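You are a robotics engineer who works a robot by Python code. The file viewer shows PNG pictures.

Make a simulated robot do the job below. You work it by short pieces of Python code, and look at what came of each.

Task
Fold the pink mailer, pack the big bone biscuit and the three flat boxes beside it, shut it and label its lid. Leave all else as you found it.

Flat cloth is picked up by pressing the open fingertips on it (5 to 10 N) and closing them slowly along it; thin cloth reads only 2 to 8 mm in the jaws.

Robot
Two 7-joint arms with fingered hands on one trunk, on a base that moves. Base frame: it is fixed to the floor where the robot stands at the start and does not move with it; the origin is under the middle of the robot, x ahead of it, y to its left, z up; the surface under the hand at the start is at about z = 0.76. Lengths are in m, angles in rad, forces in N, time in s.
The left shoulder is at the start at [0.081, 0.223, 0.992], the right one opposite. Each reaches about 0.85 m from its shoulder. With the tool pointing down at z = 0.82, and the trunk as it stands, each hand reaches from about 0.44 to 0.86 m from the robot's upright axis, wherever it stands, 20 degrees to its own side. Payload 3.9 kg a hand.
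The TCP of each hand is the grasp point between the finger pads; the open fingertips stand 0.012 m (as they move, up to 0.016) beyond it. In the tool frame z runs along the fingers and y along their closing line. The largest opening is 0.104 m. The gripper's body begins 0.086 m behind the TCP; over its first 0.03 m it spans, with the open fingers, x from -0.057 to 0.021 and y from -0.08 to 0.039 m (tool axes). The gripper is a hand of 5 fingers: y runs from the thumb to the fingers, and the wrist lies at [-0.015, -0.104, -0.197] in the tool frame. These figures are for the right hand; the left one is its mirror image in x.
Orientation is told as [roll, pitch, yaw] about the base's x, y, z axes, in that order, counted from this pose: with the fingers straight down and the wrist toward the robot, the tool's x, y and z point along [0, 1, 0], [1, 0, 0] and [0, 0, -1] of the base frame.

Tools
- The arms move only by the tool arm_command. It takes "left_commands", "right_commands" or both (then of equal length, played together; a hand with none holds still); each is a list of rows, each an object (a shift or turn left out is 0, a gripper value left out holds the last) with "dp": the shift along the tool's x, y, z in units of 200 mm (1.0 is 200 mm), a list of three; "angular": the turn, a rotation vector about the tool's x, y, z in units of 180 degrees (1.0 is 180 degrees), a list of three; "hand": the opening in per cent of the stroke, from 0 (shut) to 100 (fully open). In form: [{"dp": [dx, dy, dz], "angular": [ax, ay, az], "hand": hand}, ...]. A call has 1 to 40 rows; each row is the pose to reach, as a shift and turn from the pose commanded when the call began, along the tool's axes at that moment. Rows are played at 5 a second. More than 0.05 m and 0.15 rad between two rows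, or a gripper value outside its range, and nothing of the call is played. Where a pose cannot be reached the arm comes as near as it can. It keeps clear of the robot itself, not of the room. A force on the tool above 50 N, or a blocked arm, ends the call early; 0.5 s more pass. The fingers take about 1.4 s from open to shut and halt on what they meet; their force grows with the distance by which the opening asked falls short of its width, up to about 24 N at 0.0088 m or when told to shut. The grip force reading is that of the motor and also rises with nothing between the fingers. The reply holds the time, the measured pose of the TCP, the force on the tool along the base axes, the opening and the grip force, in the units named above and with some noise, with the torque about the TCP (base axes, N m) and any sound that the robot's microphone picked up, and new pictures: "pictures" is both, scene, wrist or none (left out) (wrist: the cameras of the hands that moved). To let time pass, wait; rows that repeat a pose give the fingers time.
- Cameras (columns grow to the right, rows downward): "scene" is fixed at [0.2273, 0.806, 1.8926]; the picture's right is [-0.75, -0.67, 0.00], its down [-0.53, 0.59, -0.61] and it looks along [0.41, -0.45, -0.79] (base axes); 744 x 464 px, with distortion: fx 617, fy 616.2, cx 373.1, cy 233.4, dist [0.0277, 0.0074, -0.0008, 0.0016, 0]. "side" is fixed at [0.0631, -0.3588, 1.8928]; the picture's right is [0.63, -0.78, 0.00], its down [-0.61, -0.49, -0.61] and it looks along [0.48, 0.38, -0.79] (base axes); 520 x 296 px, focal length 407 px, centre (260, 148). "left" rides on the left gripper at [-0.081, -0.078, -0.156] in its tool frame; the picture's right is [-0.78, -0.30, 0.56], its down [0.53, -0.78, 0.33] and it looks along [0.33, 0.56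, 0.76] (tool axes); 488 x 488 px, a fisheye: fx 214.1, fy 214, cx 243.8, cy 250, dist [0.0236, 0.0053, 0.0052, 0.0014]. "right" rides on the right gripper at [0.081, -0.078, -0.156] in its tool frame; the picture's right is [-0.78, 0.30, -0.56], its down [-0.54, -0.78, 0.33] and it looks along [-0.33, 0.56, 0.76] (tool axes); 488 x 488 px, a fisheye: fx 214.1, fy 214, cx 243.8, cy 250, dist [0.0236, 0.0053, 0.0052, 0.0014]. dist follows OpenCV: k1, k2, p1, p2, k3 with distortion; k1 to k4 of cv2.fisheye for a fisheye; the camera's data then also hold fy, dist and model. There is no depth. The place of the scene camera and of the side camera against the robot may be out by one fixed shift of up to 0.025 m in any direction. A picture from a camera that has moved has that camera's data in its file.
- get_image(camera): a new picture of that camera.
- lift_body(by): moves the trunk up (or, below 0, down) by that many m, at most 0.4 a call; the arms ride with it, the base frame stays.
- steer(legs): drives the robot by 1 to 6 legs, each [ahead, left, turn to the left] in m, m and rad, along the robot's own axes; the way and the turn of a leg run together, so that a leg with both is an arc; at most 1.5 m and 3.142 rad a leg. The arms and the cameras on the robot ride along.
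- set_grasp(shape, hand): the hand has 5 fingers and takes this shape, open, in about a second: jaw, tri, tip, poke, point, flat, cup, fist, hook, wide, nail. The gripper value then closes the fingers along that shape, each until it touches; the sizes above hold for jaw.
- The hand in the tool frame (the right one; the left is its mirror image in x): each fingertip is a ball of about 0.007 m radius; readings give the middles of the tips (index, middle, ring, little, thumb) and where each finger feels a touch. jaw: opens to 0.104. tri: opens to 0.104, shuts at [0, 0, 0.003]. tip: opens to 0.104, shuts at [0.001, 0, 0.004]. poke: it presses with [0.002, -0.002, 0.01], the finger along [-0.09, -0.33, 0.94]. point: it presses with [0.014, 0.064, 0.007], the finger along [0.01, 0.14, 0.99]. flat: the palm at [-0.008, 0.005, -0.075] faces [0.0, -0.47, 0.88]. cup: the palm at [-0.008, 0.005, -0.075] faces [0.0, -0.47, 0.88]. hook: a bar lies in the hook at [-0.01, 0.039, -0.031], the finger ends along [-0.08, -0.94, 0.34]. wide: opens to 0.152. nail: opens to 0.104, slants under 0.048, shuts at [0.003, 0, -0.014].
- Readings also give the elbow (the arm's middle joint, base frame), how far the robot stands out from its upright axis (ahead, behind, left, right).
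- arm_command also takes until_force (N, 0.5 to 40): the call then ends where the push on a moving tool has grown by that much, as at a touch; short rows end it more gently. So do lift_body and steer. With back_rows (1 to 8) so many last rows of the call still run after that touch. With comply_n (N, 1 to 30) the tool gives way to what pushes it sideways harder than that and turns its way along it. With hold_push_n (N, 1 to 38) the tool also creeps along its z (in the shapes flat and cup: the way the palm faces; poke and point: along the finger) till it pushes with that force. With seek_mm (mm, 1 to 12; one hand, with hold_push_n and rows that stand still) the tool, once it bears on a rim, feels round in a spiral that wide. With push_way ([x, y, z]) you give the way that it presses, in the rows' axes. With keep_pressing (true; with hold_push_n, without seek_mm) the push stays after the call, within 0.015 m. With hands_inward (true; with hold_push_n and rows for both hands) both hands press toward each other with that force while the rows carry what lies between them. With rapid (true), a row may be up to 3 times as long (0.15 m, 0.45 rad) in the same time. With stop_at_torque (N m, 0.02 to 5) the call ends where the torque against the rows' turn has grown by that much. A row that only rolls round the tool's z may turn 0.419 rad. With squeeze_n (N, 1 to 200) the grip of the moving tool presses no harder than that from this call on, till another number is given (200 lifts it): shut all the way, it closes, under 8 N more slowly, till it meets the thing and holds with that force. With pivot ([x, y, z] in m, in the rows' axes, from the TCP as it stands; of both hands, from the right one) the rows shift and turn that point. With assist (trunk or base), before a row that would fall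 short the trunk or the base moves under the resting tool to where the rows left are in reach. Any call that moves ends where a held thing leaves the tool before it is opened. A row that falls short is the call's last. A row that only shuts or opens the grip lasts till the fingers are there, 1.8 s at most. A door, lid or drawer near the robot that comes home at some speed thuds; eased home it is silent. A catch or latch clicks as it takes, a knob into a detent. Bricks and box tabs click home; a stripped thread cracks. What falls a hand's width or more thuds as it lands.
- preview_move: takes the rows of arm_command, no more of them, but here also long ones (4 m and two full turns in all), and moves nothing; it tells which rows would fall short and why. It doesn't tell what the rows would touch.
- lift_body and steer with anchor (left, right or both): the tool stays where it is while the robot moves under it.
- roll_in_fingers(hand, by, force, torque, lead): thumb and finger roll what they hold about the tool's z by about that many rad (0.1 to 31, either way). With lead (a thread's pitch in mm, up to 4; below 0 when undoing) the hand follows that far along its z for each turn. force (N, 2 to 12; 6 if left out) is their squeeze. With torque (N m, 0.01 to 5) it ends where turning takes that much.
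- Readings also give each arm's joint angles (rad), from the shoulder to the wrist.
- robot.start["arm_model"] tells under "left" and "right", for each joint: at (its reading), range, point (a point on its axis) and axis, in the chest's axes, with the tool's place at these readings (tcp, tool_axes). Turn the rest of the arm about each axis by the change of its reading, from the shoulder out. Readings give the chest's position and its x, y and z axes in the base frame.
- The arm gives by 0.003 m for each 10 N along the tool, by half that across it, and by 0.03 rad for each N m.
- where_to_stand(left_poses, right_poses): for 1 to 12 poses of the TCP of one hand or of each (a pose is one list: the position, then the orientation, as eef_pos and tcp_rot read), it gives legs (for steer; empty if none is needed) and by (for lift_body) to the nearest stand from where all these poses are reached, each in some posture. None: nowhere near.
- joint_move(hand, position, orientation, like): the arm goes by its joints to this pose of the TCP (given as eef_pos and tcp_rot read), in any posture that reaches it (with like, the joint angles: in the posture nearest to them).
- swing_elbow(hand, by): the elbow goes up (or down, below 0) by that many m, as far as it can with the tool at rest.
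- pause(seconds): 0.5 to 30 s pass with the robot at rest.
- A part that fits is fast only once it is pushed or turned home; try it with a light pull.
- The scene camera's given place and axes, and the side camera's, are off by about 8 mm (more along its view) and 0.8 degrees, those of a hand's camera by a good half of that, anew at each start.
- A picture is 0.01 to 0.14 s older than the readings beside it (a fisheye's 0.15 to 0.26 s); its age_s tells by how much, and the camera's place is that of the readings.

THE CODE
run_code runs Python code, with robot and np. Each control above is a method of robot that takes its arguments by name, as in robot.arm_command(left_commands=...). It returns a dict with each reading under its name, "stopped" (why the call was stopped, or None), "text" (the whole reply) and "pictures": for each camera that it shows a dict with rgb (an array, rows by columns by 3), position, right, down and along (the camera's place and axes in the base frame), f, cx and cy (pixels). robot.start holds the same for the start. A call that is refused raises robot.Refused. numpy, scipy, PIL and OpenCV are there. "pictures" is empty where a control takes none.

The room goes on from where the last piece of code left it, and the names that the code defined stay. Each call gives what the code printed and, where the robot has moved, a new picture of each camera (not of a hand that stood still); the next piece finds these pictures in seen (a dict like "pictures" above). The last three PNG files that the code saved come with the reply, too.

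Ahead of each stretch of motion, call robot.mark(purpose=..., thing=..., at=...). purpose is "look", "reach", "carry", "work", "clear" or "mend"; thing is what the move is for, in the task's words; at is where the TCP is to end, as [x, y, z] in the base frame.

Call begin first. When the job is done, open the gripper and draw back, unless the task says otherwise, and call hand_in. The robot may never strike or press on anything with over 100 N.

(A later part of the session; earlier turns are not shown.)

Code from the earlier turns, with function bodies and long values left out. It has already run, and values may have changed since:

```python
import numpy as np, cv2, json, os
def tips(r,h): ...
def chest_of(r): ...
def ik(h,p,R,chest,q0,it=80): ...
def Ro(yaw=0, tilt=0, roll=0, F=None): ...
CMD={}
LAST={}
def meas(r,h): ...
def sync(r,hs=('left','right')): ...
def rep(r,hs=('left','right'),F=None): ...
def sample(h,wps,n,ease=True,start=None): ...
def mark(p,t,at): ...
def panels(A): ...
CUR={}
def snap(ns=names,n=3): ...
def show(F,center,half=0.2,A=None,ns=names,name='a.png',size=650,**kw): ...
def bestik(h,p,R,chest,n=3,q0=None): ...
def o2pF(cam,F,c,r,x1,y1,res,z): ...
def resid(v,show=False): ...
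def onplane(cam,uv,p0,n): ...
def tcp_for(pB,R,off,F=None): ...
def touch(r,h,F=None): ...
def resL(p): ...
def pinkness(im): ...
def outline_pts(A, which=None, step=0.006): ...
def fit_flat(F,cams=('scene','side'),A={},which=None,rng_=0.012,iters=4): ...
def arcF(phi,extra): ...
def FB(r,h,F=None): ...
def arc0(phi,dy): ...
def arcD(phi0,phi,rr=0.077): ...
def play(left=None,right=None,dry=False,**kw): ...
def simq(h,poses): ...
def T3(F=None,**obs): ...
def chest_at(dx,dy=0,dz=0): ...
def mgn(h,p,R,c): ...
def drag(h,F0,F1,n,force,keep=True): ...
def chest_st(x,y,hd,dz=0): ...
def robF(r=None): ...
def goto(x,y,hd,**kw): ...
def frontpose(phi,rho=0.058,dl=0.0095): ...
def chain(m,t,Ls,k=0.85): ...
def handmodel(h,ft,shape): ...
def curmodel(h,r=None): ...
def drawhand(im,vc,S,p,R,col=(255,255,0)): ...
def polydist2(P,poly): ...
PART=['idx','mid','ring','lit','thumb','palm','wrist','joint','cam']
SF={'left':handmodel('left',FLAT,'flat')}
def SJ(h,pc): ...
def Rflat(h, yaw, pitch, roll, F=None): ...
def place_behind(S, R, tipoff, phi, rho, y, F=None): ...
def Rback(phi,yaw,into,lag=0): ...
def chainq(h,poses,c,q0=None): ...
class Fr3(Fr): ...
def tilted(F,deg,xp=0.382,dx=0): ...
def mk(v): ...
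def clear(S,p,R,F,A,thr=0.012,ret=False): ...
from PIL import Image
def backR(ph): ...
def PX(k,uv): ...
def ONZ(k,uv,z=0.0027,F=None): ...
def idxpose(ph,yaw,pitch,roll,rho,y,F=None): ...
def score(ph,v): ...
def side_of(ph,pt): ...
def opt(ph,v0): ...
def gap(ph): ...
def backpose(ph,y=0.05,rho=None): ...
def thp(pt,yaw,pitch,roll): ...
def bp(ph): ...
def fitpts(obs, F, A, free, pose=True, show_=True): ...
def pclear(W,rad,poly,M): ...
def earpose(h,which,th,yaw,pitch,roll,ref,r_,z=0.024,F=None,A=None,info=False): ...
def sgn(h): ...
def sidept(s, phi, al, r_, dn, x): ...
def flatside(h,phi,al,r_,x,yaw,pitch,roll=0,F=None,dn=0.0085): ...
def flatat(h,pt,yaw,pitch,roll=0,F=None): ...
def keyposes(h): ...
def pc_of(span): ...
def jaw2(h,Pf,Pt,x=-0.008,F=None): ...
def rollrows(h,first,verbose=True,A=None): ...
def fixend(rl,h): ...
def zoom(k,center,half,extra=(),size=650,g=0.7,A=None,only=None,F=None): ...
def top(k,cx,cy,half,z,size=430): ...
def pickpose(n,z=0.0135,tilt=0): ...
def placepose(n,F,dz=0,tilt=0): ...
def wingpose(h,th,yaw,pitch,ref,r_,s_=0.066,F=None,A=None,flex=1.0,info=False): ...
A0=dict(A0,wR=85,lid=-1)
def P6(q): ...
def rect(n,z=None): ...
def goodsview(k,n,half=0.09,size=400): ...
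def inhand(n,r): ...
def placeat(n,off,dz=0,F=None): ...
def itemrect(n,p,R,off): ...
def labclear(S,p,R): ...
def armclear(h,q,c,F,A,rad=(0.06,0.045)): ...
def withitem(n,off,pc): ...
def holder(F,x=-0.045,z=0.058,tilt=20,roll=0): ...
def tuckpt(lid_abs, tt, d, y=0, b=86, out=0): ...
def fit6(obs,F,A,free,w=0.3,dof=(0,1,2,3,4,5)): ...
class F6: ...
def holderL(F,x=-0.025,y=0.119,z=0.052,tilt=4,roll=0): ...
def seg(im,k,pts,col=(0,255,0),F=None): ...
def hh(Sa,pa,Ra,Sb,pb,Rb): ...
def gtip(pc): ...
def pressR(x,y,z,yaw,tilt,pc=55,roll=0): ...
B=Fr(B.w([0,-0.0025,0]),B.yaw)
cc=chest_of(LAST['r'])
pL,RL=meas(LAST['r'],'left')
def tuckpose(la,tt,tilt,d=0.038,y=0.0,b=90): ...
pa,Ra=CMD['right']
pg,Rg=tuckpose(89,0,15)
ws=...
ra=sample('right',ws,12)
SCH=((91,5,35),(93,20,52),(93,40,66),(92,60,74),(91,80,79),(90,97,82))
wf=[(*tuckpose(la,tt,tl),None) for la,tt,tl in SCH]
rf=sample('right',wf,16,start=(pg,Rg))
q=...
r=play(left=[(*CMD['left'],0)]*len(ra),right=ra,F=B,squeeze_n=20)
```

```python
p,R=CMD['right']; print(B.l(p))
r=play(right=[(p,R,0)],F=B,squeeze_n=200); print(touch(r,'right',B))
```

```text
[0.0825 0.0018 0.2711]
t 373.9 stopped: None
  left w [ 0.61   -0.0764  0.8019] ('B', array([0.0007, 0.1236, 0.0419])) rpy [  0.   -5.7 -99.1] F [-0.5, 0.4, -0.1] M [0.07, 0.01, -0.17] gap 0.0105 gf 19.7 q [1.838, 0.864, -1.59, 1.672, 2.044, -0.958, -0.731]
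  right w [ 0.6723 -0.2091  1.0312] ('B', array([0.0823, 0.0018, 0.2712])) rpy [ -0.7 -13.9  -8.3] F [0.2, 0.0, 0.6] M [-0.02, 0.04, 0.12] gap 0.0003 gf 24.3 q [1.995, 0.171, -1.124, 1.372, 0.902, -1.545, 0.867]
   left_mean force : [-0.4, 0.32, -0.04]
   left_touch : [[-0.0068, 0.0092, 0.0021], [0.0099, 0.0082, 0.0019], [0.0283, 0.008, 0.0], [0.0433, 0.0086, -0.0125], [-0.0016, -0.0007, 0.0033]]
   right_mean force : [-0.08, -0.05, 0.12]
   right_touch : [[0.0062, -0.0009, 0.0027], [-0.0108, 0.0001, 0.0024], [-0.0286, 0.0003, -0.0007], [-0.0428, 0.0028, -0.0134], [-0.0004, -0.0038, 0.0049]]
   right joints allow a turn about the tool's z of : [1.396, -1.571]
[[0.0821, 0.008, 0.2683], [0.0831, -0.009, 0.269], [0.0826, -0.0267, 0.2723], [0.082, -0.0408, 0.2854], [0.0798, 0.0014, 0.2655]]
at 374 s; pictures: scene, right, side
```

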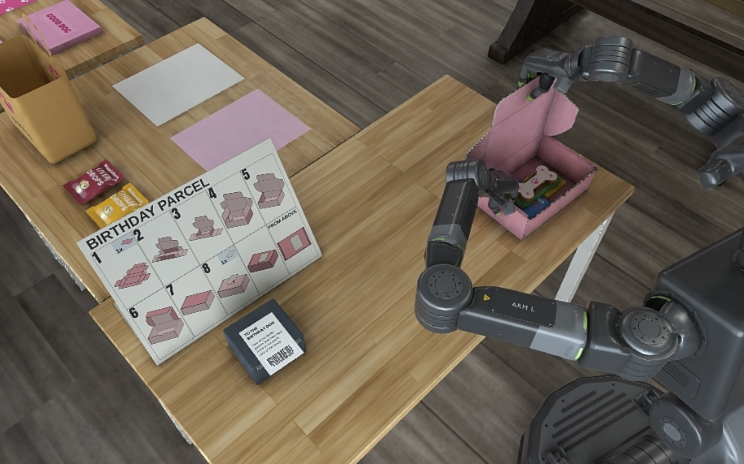

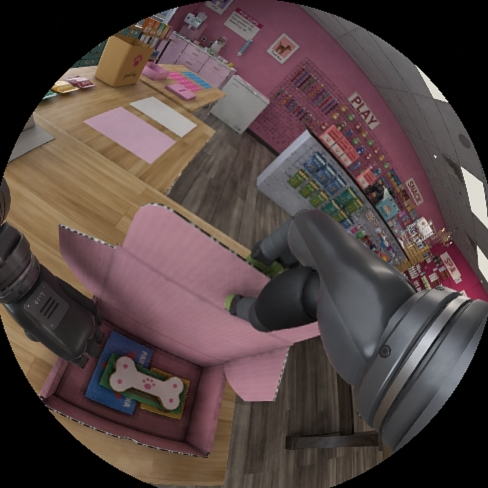

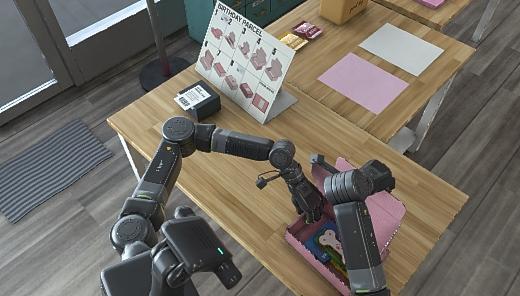

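```python
wf=[(*tuckpose(la,tt,tl,d=0.035,y=0.0018),None) for la,tt,tl in SCH]
mark('work','tuck flap of the pink mailer',wf[-1][0])
rf=sample('right',wf[:3],10)
r=play(right=rf+[rf[-1]]*2,F=B); print(touch(r,'right',B))
snap(n=2); show(B,[0.05,0.0,0.2],0.17,A=dict(A0,lid=3,t=40),only=['base','b','lid','t'])
```

```text
t 376.4 stopped: None
  left w [ 0.6102 -0.0764  0.802 ] ('B', array([0.0009, 0.1236, 0.042 ])) rpy [  0.   -5.6 -98.9] F [1.9, 1.9, 0.0] M [0.09, 0.04, -0.12] gap 0.0104 gf 19.9 q [1.836, 0.862, -1.59, 1.667, 2.044, -0.958, -0.733]
  right w [ 0.6339 -0.2032  1.0187] ('B', array([0.0435, 0.0019, 0.2587])) rpy [ -1.3 -65.9  -7. ] F [-1.7, -2.4, 1.6] M [-0.23, 0.3, 0.27] gap 0.0003 gf 23.8 q [1.702, 0.419, -1.391, 2.049, -0.243, -1.382, 1.433]
   left_mean force : [1.37, 2.47, -0.35]
   left_touch : [[-0.0071, 0.0077, 0.0017], [0.0107, 0.0085, 0.002], [0.0273, 0.0076, -0.0013], [0.0419, 0.0078, -0.0134], [0.0009, -0.0017, 0.0026]]
   right_mean force : [-1.99, -2.32, 1.68]
   right_touch : [[0.0082, 0.0, 0.0017], [-0.0108, -0.0001, 0.0034], [-0.0273, 0.0007, -0.0007], [-0.0414, 0.0062, -0.0135], [0.0001, -0.0036, 0.0053]]
   right joints allow a turn about the tool's z of : [1.571, -1.92]
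[[0.045, 0.0101, 0.2579], [0.0467, -0.0089, 0.2573], [0.0434, -0.0254, 0.2599], [0.0341, -0.0395, 0.2702], [0.0469, 0.002, 0.2532]]
at 376 s; pictures: scene, right, side, a.png
```

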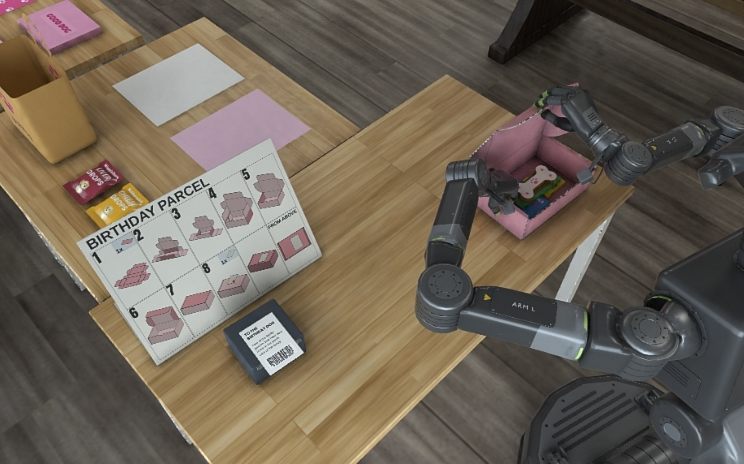

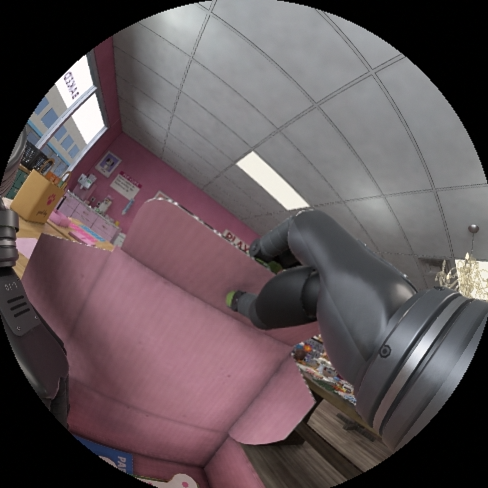

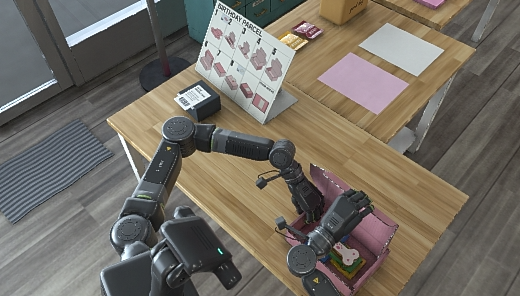

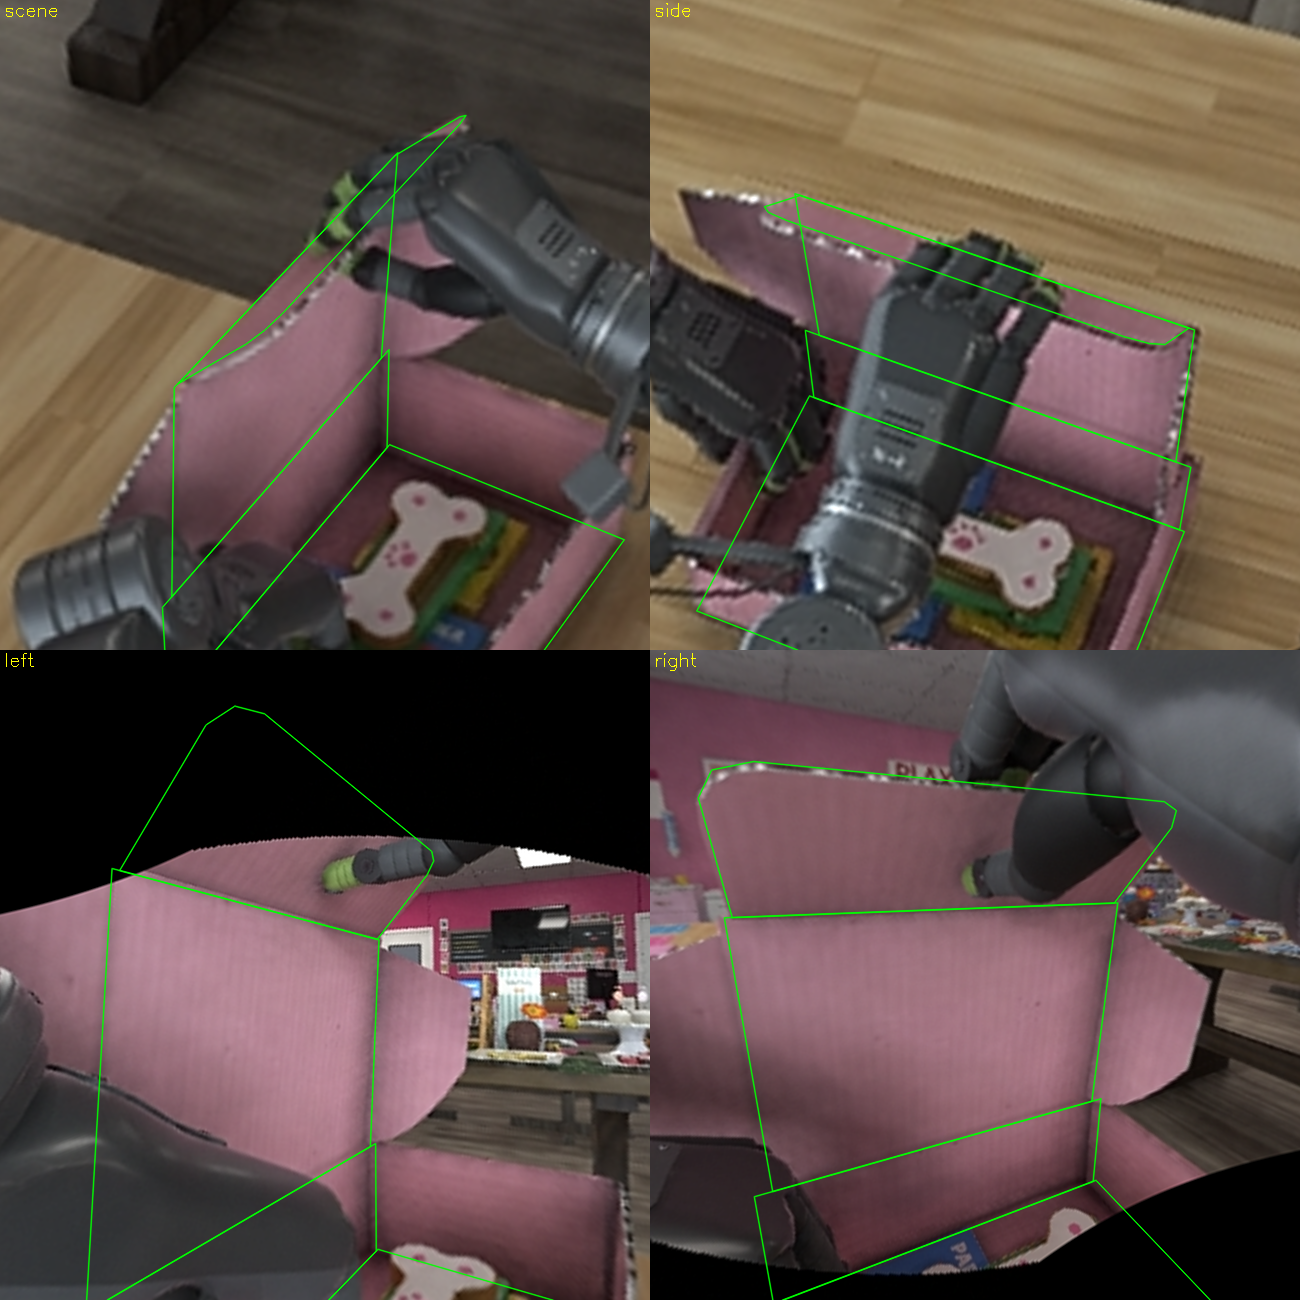

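```python
rf=sample('right',wf[3:],7)
r=play(right=rf+[rf[-1]]*3,F=B); print(touch(r,'right',B))
def tau(r,h,pt,F=None):
    F=F or B; p,_=meas(r,h); f=F.R.T@np.array(r.get(h+'_mean force',r[h+'_contact_force'])); m=F.R.T@np.array(r[h+'_moment']); return (m+np.cross(F.l(p)-np.array(pt),f)).round(3),f.round(2)
print('tuck crease',tau(r,'right',tuckpt(90,0,0,0,90)),'lid crease',tau(r,'right',[0.0785,0,0.08]))
snap(n=2); show(B,[0.05,0.0,0.2],0.17,A=dict(A0,lid=0,t=97),only=['base','b','lid','t'])
```

```text
t 378.5 stopped: None
  left w [ 0.6098 -0.0767  0.802 ] ('B', array([0.0005, 0.1233, 0.042 ])) rpy [  0.   -5.7 -99.1] F [1.5, 0.9, 0.4] M [0.09, 0.06, -0.15] gap 0.0105 gf 19.9 q [1.84, 0.862, -1.588, 1.667, 2.046, -0.96, -0.731]
  right w [ 0.6314 -0.2015  0.9931] ('B', array([0.0408, 0.0032, 0.2331])) rpy [ -2.3 -82.8  -6.5] F [-1.6, -1.3, 10.7] M [-0.35, -0.11, -0.01] gap 0.0003 gf 23.5 q [1.566, 0.417, -1.532, 1.983, -0.77, -1.374, 1.642]
   left_mean force : [1.9, 1.9, 0.0]
   left_touch : [[-0.0067, 0.008, 0.0023], [0.0102, 0.0077, 0.0024], [0.0276, 0.0072, -0.0001], [0.0427, 0.0079, -0.0129], [-0.0003, -0.0019, 0.0031]]
   right_mean force : [-1.74, -1.56, 10.03]
   right_touch : [[0.004, 0.001, 0.0039], [-0.0141, 0.001, 0.0056], [-0.0271, -0.0002, 0.0012], None, [-0.0004, -0.0026, 0.0022]]
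   right joints allow a turn about the tool's z of : [2.269, -2.269]
[[0.0448, 0.0072, 0.2336], [0.0464, -0.0109, 0.2335], [0.0419, -0.0239, 0.2329], None, [0.0426, 0.0028, 0.2302]]
tuck crease (array([-0.297,  0.216,  0.063]), array([-1.48, -1.81, 10.03])) lid crease (array([-0.021, -0.01 ,  0.063]), array([-1.48, -1.81, 10.03]))
at 379 s; pictures: scene, right, side, a.png
```

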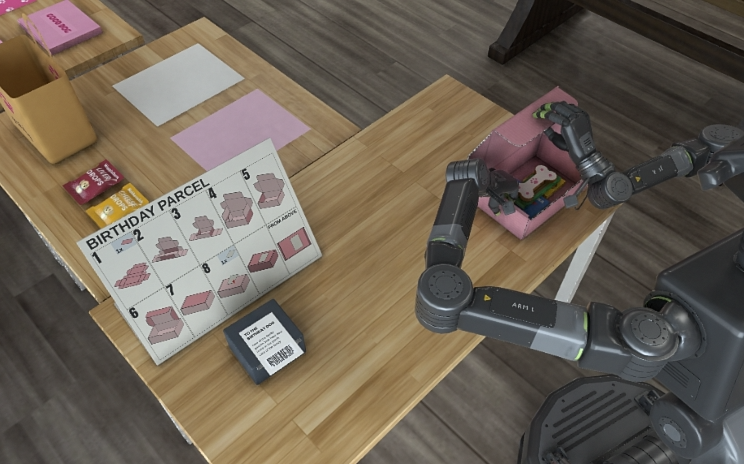

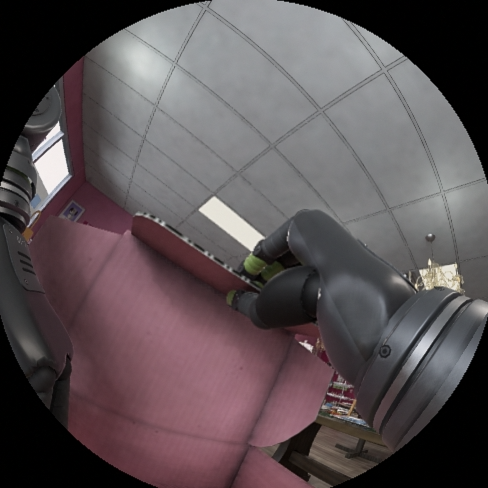

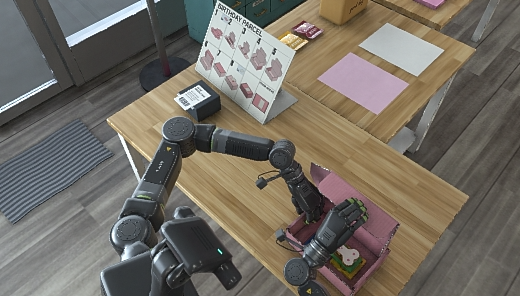

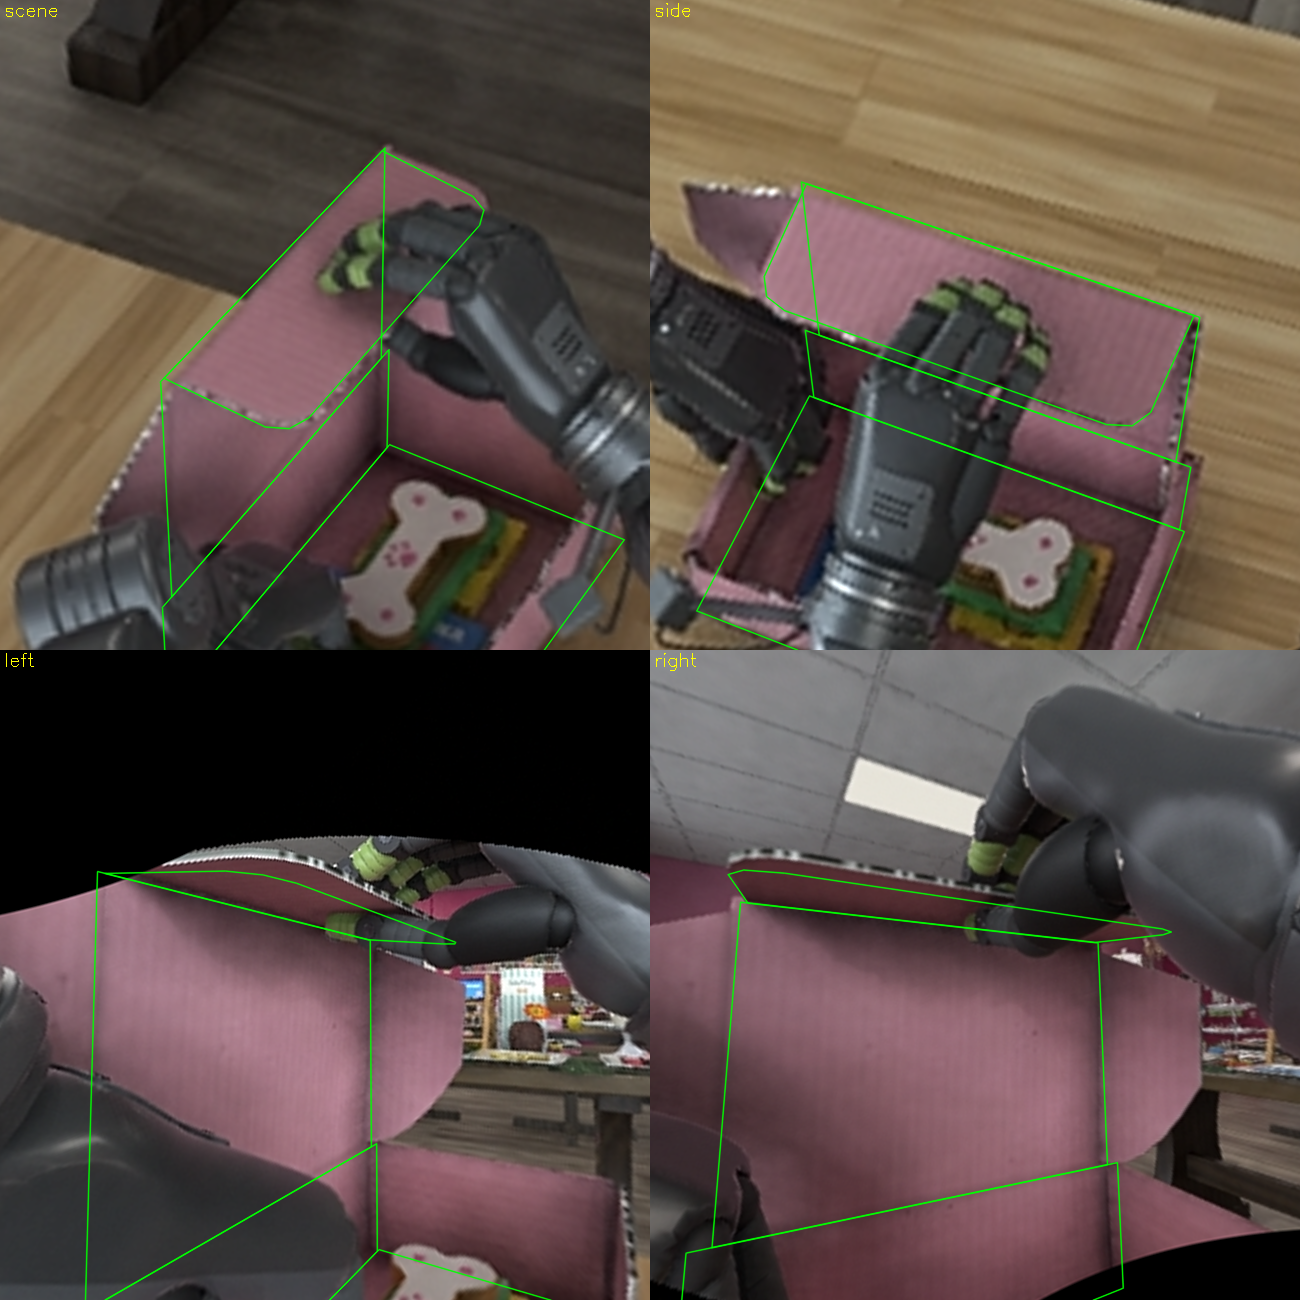

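```python
A0.update(b=90,lid=0,t=92,wL=2.7); pR,RR=meas(r,'right'); cc=chest_of(r)
sync(r,('left',)); pa,Ra=CMD['left']
WS3=[(-10,-87,0,0.056),(4,-88,0,0.057),(14,-88,0,0.057),(26,-88,0,0.057),(40,-87,0,0.057),(56,-83,0,0.058),(72,-79,0,0.062),(88,-75,1,0.050),(103,-71,1,0.051),(116,-67,1,0.052),(126,-64,1,0.053),(134,-62,1,0.054)]
ww=[]
for th,yw,ref,r_ in WS3:
    p,R,inf=wingpose('left',th,yw,22,ref,r_,flex=0,info=True); ww.append((p,R,None)); print(th,B.l(p).round(3),inf,'|',hh(SF['left'],p,R,SJ('right',3),pR,RR),mgn('left',p,R,cc))
pside=B.w([0.085,0.315,0.112])
ws=[(pa+B.R@[-0.004,0.004,0.056],Ra,None),(B.w([0.0,0.20,0.112]),Ro(-89,11,0,B),None),(B.w([0.045,0.28,0.113]),ww[0][1],None),(pside,ww[0][1],None)]
rl=[(pa,Ra,45),(pa,Ra,45)]+[(p,R,45 if i<4 else 100) for i,(p,R,h) in enumerate(sample('left',ws,9))]
for p,R,h in rl: print(B.l(p).round(3),clear(SJ('left',h),p,R,B,A0,0.025))
print(clear(SF['left'],pside,ww[0][1],B,A0,0.05))
d=play(left=rl,dry=True)
```

```text
-10 [0.108 0.251 0.096] idx r0.073 s0.072 dl0.012 | lid:idx+48 | idx-thumb +171 0.50/0.93
4 [0.093 0.255 0.096] idx r0.057 s0.066 dl0.009 | lid:mid+47 | idx-thumb +170 0.50/0.92
14 [0.083 0.255 0.096] idx r0.057 s0.066 dl0.009 | lid:mid+43 | idx-thumb +167 0.51/0.92
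26 [0.071 0.253 0.096] idx r0.057 s0.066 dl0.009 | lid:mid+37 | mid-thumb +161 0.53/0.91
40 [0.057 0.247 0.096] idx r0.057 s0.066 dl0.009 | lid:mid+32 | mid-thumb +152 0.56/0.91
56 [0.037 0.238 0.096] idx r0.058 s0.066 dl0.009 | lid:mid+29 | thumb-cam +141 0.65/0.90
72 [0.018 0.226 0.096] idx r0.062 s0.066 dl0.009 | lid:ring+27 | thumb-cam +119 0.74/0.90
88 [-0.007  0.212  0.098] mid r0.050 s0.066 dl0.009 | lid:ring+30 | thumb-cam +92 0.66/0.90
103 [-0.015  0.196  0.098] mid r0.051 s0.066 dl0.009 | lid:ring+27 | thumb-cam +78 0.57/0.90
116 [-0.02   0.181  0.098] mid r0.052 s0.066 dl0.009 | lid:ring+24 | thumb-cam +70 0.50/0.90
126 [-0.022  0.169  0.098] mid r0.053 s0.066 dl0.009 | lid:ring+23 | thumb-cam +66 0.46/0.90
134 [-0.022  0.16   0.098] mid r0.054 s0.066 dl0.009 | lid:lit+19 | thumb-cam +65 0.44/0.90
[0.001 0.123 0.042] lid:palm+20 feL:idx+18 beL:lit+17 wL:palm+19 oL:lit+20 iL:lit+13
[0.001 0.123 0.042] lid:palm+20 feL:idx+18 beL:lit+17 wL:palm+19 oL:lit+20 iL:lit+13
[-0.002  0.124  0.069] lid:palm+22 feL:idx+18 beL:mid+19 wL:palm+22 oL:lit+20 iL:lit+14
[-0.003  0.127  0.098] lid:palm+24 wL:palm+23 oL:mid+23 iL:mid+18
[-0.003  0.153  0.107] wL:palm+22 oL:mid+19 iL:mid+20
[-0.001  0.195  0.112] wL:palm+21
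[0.009 0.227 0.113] wL:lit+13
[0.028 0.259 0.113] wL:lit+19
[0.05  0.286 0.113] 
[0.072 0.306 0.112] 
[0.085 0.315 0.112] 
wL:mid+37
PREVIEW 11 rows: every row is in reach
left fingertips at the last pose, as now bent (base frame): [[0.714, 0.088, 0.873], [0.73, 0.086, 0.874], [0.747, 0.085, 0.876], [0.763, 0.087, 0.889], [0.721, 0.106, 0.869]]
at 379 s; pictures: scene, side
```

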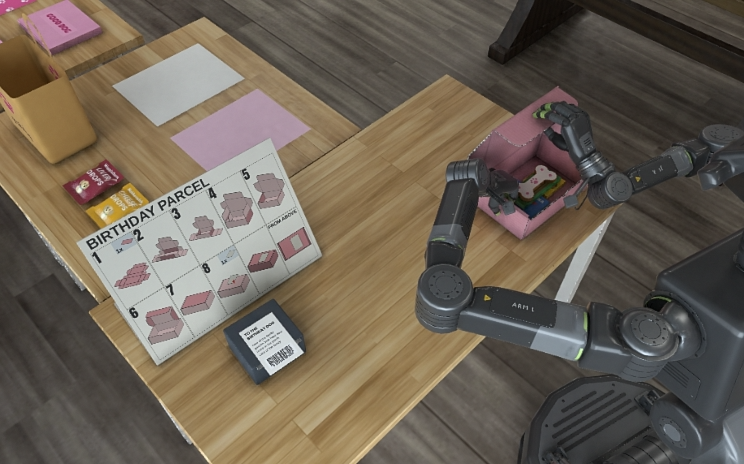

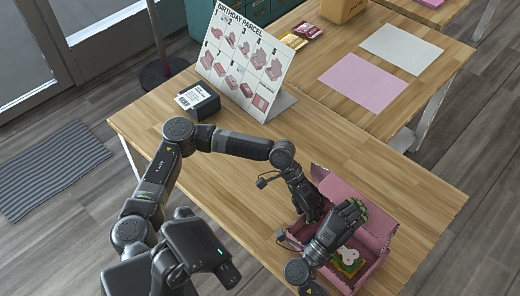

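```python
mark('reach','left wing of the pink mailer',pside)
r=play(left=rl[1:],F=B,squeeze_n=200)
r=robot.set_grasp(shape='flat',hand='left'); sync(r,('left',)); rep(r,F=B)
snap(n=2); show(B,[0.03,0.03,0.13],0.19,A=A0,only=['base','b','lid','t','wL','oL','iL'])
```

```text
t 382.1 stopped: None
  left w [0.7214 0.101  0.8725] ('B', array([0.084 , 0.3158, 0.1125])) rpy [  0.  -15.9 -95.6] F [0.4, 0.8, -0.4] M [0.02, 0.01, 0.02] gap 0.0975 gf 0.1 q [1.84, 1.044, -1.435, 1.136, 2.386, -1.391, -1.255]
  right w [ 0.6301 -0.2042  0.9925] ('B', array([0.0399, 0.0003, 0.2325])) rpy [ -0.9 -82.6  -8. ] F [-1.5, -4.2, 8.9] M [-0.24, -0.15, -0.11] gap 0.0003 gf 23.4 q [1.562, 0.417, -1.534, 1.979, -0.771, -1.377, 1.646]
   right_touch : [[0.0067, 0.001, 0.0037], [-0.01, 0.0001, 0.0056], [-0.0269, -0.0002, 0.0007], None, [0.0007, -0.0034, 0.0018]]
   left joints allow a turn about the tool's z of : [0.873, -4.189]
t 383.0 stopped: None
  left w [0.7213 0.101  0.8724] ('B', array([0.0839, 0.3158, 0.1124])) rpy [  0.  -15.9 -95.5] F [-0.2, 0.5, -0.6] M [-0.04, -0.02, 0.0] gap 0.0 gf 0.0 q [1.841, 1.044, -1.435, 1.138, 2.384, -1.389, -1.253]
  right w [ 0.6302 -0.204   0.9926] ('B', array([0.04  , 0.0005, 0.2326])) rpy [ -1.  -82.6  -7.9] F [-1.6, -2.4, 8.9] M [-0.25, -0.11, -0.03] gap 0.0003 gf 23.3 q [1.562, 0.417, -1.534, 1.979, -0.771, -1.377, 1.646]
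   right_touch : [[0.0064, 0.0007, 0.0041], [-0.0113, 0.0006, 0.0052], [-0.027, -0.0002, 0.0008], None, [0.0009, -0.004, 0.0027]]
at 383 s; pictures: scene, left, side, a.png
```

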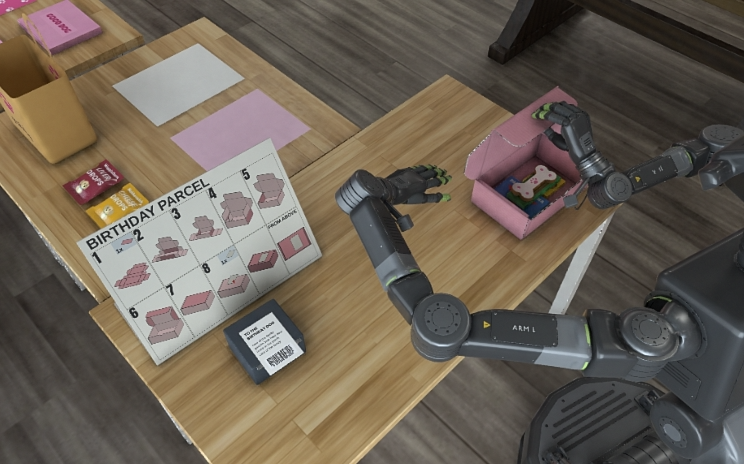

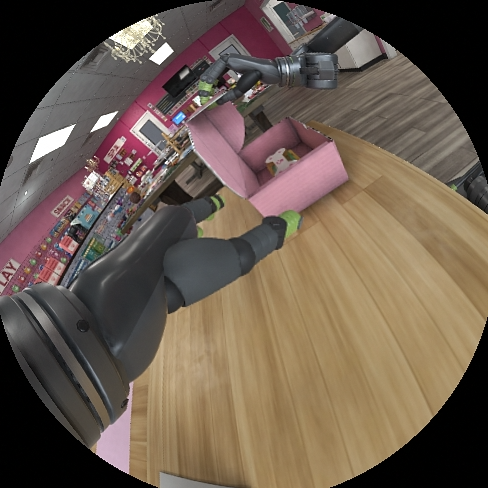

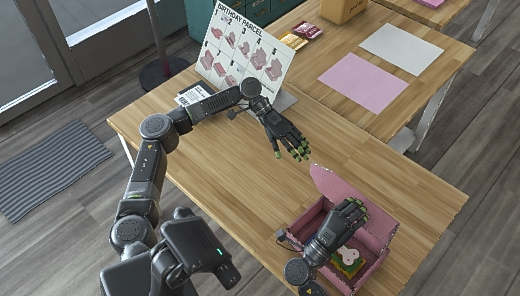

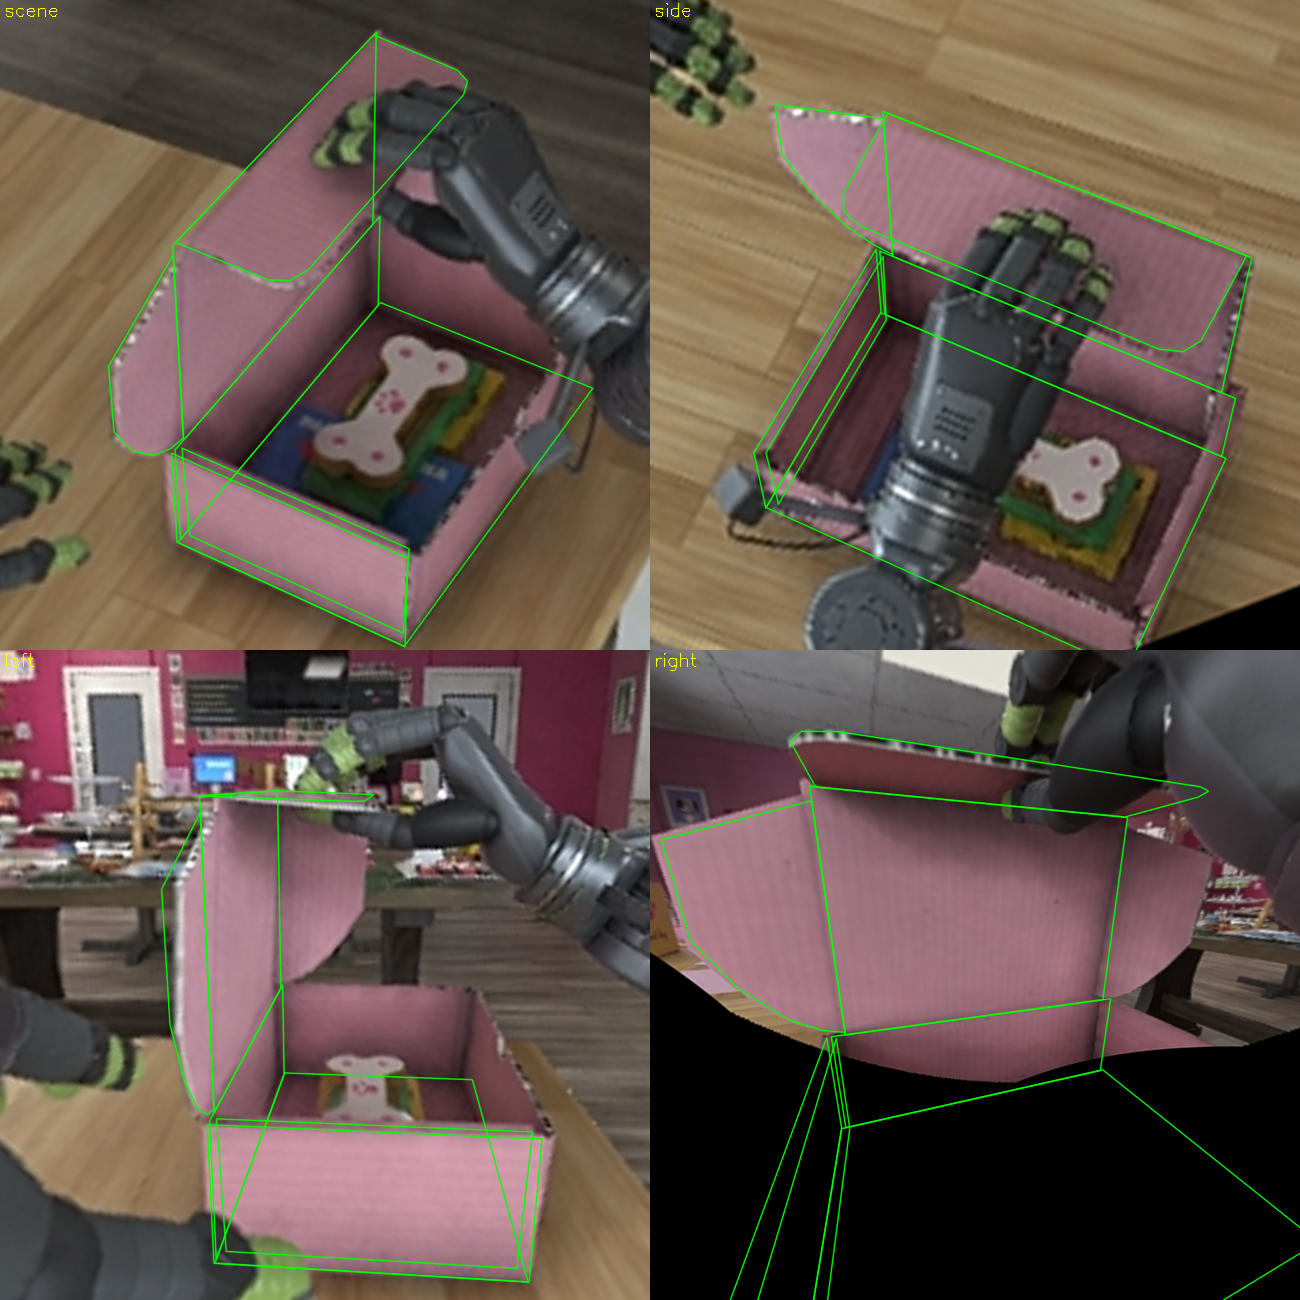

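```python
A0.update(b=87,lid=4,wL=7,t=91)
def partclear(S,p,R,F,A,pn):
    return {PART[k]:int(round(clear(S[S[:,4]==k],p,R,F,A,ret=True)[pn][0]*1000)) for k in (0,1,4)}
WS3[0]=(-3,-87,0,0.056); WS3[1]=(8,-88,0,0.057); WS3[2]=(17,-88,0,0.057); WS3[3]=(28,-88,0,0.057)
ww=[(*wingpose('left',th,yw,22,ref,r_,flex=0),None) for th,yw,ref,r_ in WS3]
pre=(ww[0][0]+B.R@[0.0,0.03,0.004],ww[0][1],None)
ra=sample('left',[pre,ww[0]],4)
for p,R,h in ra: print(B.l(p).round(3),partclear(SF['left'],p,R,B,A0,'wL'))
rb=sample('left',ww[1:6],7,start=ww[0][:2])
Image.fromarray(np.hstack([zoom('left',[0.07,0.15,0.15],0.09,A=A0,only=['wL','lid']),zoom('side',[0.07,0.15,0.15],0.09,A=A0,only=['wL','lid'])])).save('a.png')
```

```text
[0.095 0.302 0.106] {'idx': 29, 'mid': 38, 'thumb': 70}
[0.101 0.287 0.101] {'idx': 20, 'mid': 37, 'thumb': 55}
[0.103 0.271 0.098] {'idx': 14, 'mid': 37, 'thumb': 38}
[0.102 0.253 0.096] {'idx': 10, 'mid': 33, 'thumb': 21}
at 383 s; pictures: a.png
```

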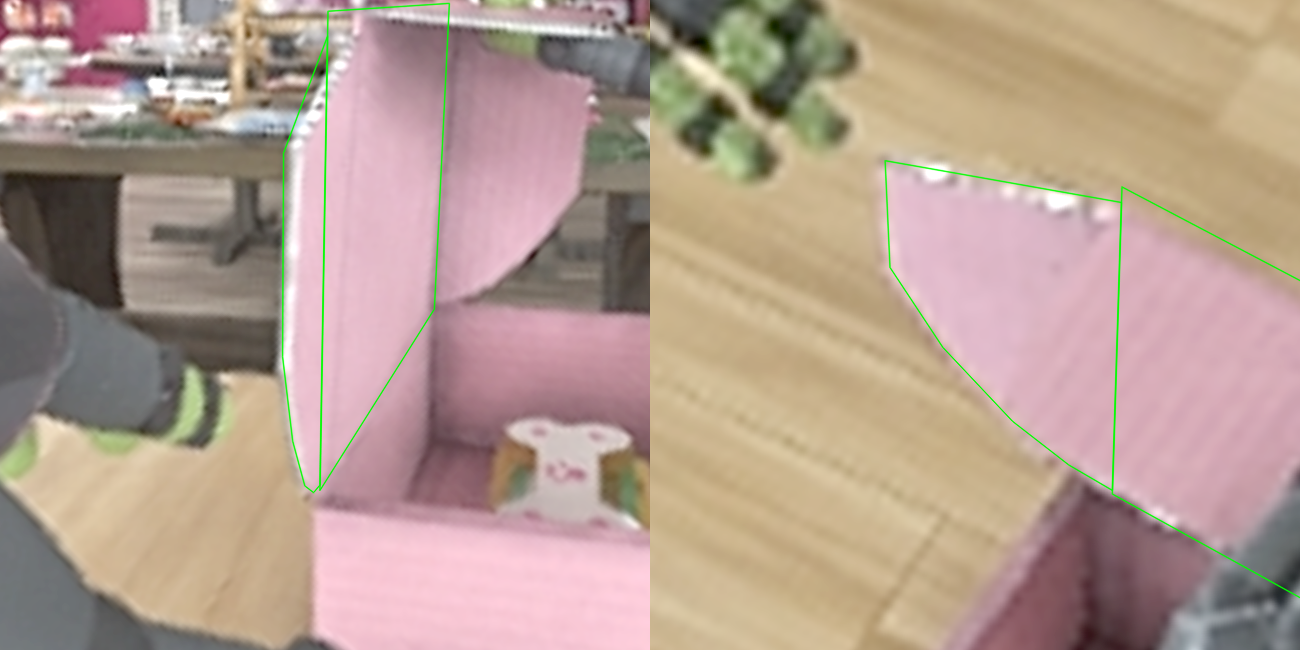

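```python
mark('work','left wing of the pink mailer',ww[-1][0])
r=play(left=ra+rb,F=B); print(touch(r,'left',B))
snap(n=2); show(B,[0.04,0.07,0.14],0.16,A=dict(A0,wL=56),only=['base','lid','wL','oL'])
```

```text
t 385.7 stopped: None
  left w [0.6668 0.0296 0.8541] ('B', array([0.0408, 0.237 , 0.0941])) rpy [ -0.3 -15.6 -91.5] F [1.1, 1.6, 2.0] M [-0.11, 0.12, 0.14] gap 0.0 gf 0.0 q [1.819, 1.114, -1.466, 1.543, 2.29, -1.073, -0.981]
  right w [ 0.6298 -0.2037  0.9926] ('B', array([0.0395, 0.0008, 0.2326])) rpy [ -1.6 -82.7  -7.2] F [-2.4, -2.8, 7.9] M [-0.22, -0.13, -0.06] gap 0.0003 gf 23.7 q [1.566, 0.417, -1.532, 1.983, -0.77, -1.375, 1.642]
   left_touch : [[-0.0174, 0.1027, -0.0227], None, None, None, None]
   right_touch : [[0.0069, 0.0007, 0.0036], [-0.0121, 0.001, 0.0049], [-0.0275, -0.0004, 0.0015], None, [0.0013, -0.0026, 0.0019]]
   left joints allow a turn about the tool's z of : [2.094, -3.665]
[[0.0353, 0.1427, 0.1436], None, None, None, None]
at 386 s; pictures: scene, left, side, a.png
```

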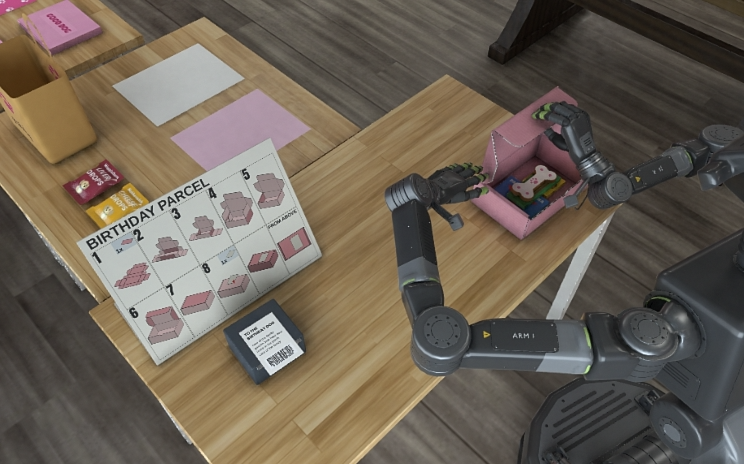

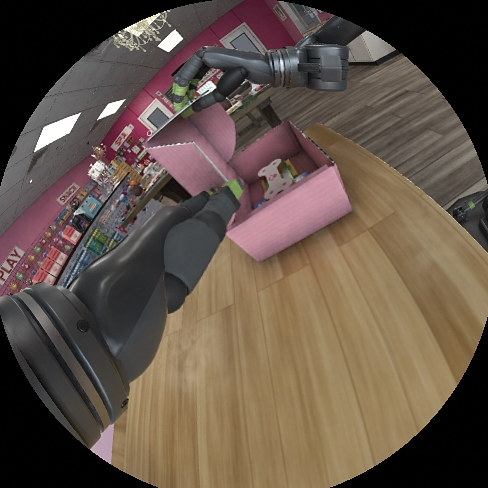

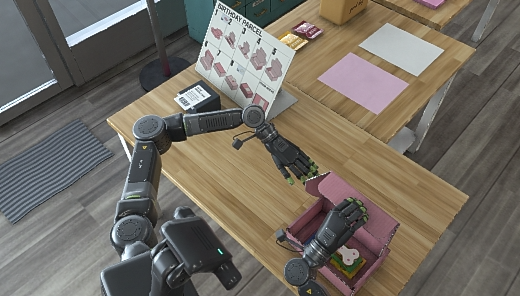

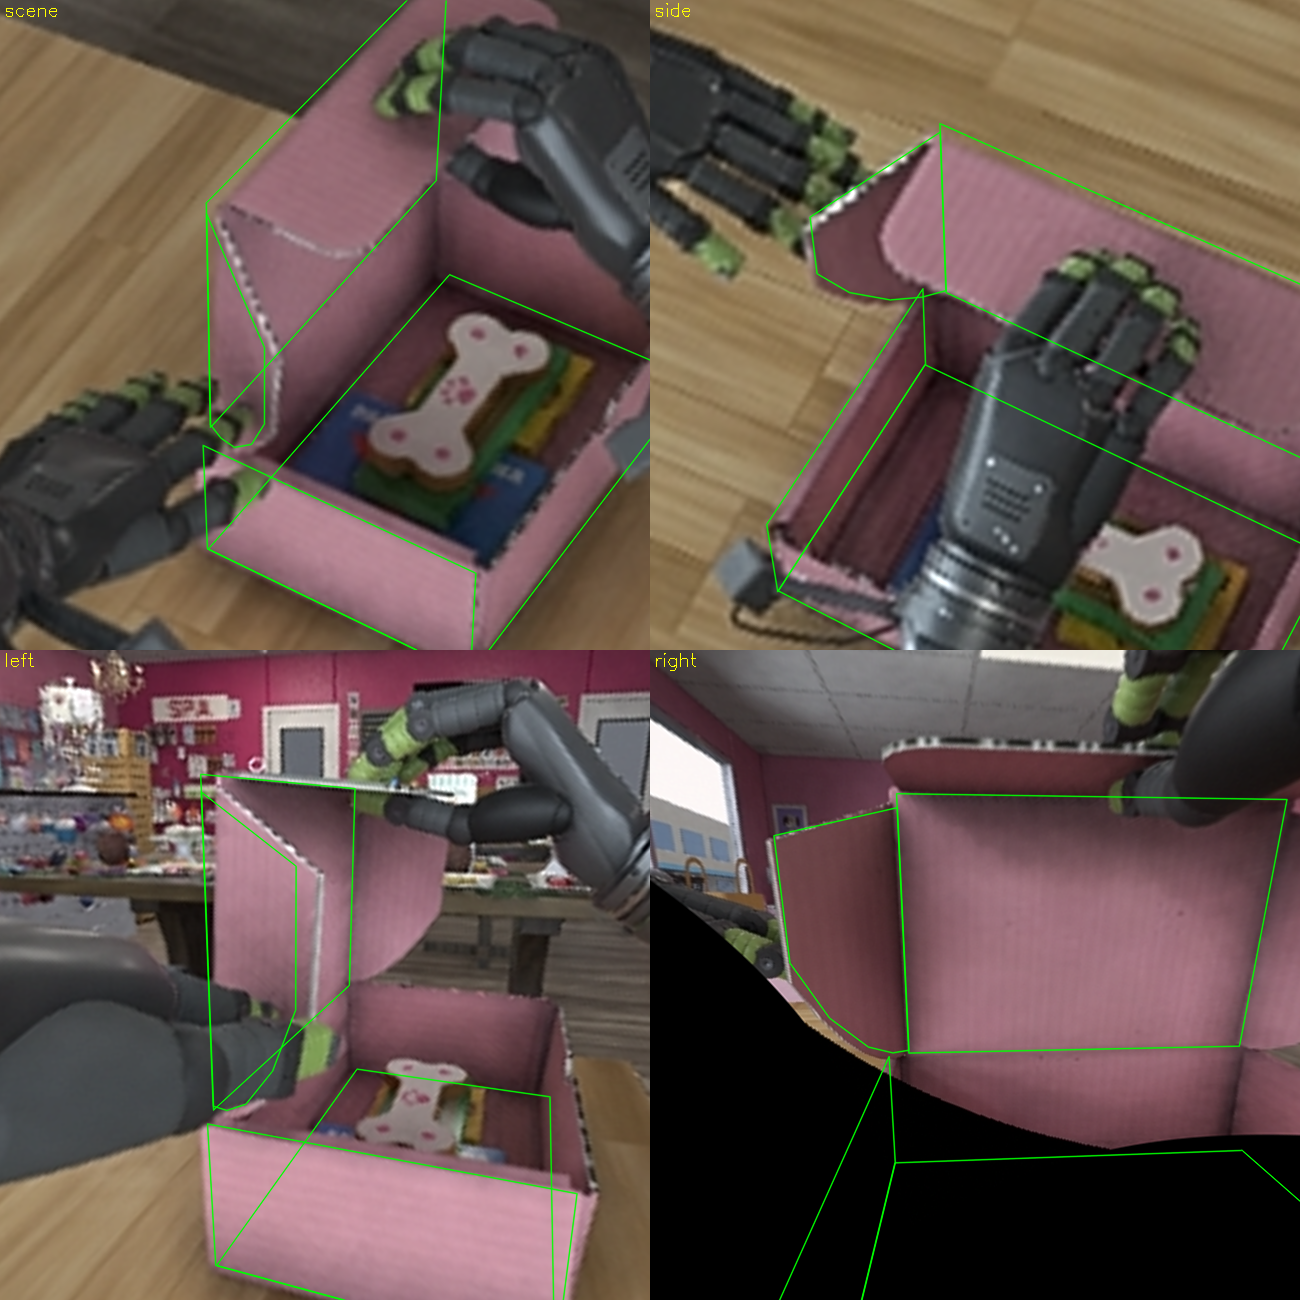

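```python
Aw=dict(A0,lid=5.5)
ww=[(*wingpose('left',th,yw,22,ref,r_,flex=0,A=Aw if th<110 else A0),None) for th,yw,ref,r_ in WS3[6:]]
rb=sample('left',ww,9)
r=play(left=rb,F=B); print(touch(r,'left',B))
snap(n=2); show(B,[0.04,0.05,0.14],0.16,A=dict(A0,wL=134),only=['base','lid','wL','oL'])
```

```text
t 388.1 stopped: None
  left w [ 0.5956 -0.0381  0.8575] ('B', array([-0.0193,  0.1593,  0.0975])) rpy [  0.1 -15.9 -70.9] F [-1.7, 2.5, -0.4] M [-0.13, -0.09, 0.09] gap 0.0963 gf 0.1 q [1.96, 1.166, -1.625, 2.07, 1.628, -0.682, 0.021]
  right w [ 0.6307 -0.2021  0.9929] ('B', array([0.0402, 0.0025, 0.2329])) rpy [ -1.8 -82.7  -6.9] F [-0.7, -2.1, 8.3] M [-0.26, -0.13, -0.02] gap 0.0003 gf 24.3 q [1.564, 0.417, -1.534, 1.977, -0.771, -1.372, 1.646]
   left_touch : [None, [0.0142, 0.1126, -0.0166], [0.0376, 0.1049, -0.0232], None, None]
   right_touch : [[0.0065, 0.0008, 0.0042], [-0.013, 0.001, 0.0058], [-0.0273, 0.0, 0.0009], None, [-0.0003, -0.0034, 0.0024]]
   left joints allow a turn about the tool's z of : [3.142, -2.618]
[None, [0.0416, 0.0741, 0.1443], [0.058, 0.0932, 0.1486], None, None]
at 388 s; pictures: scene, left, side, a.png
```

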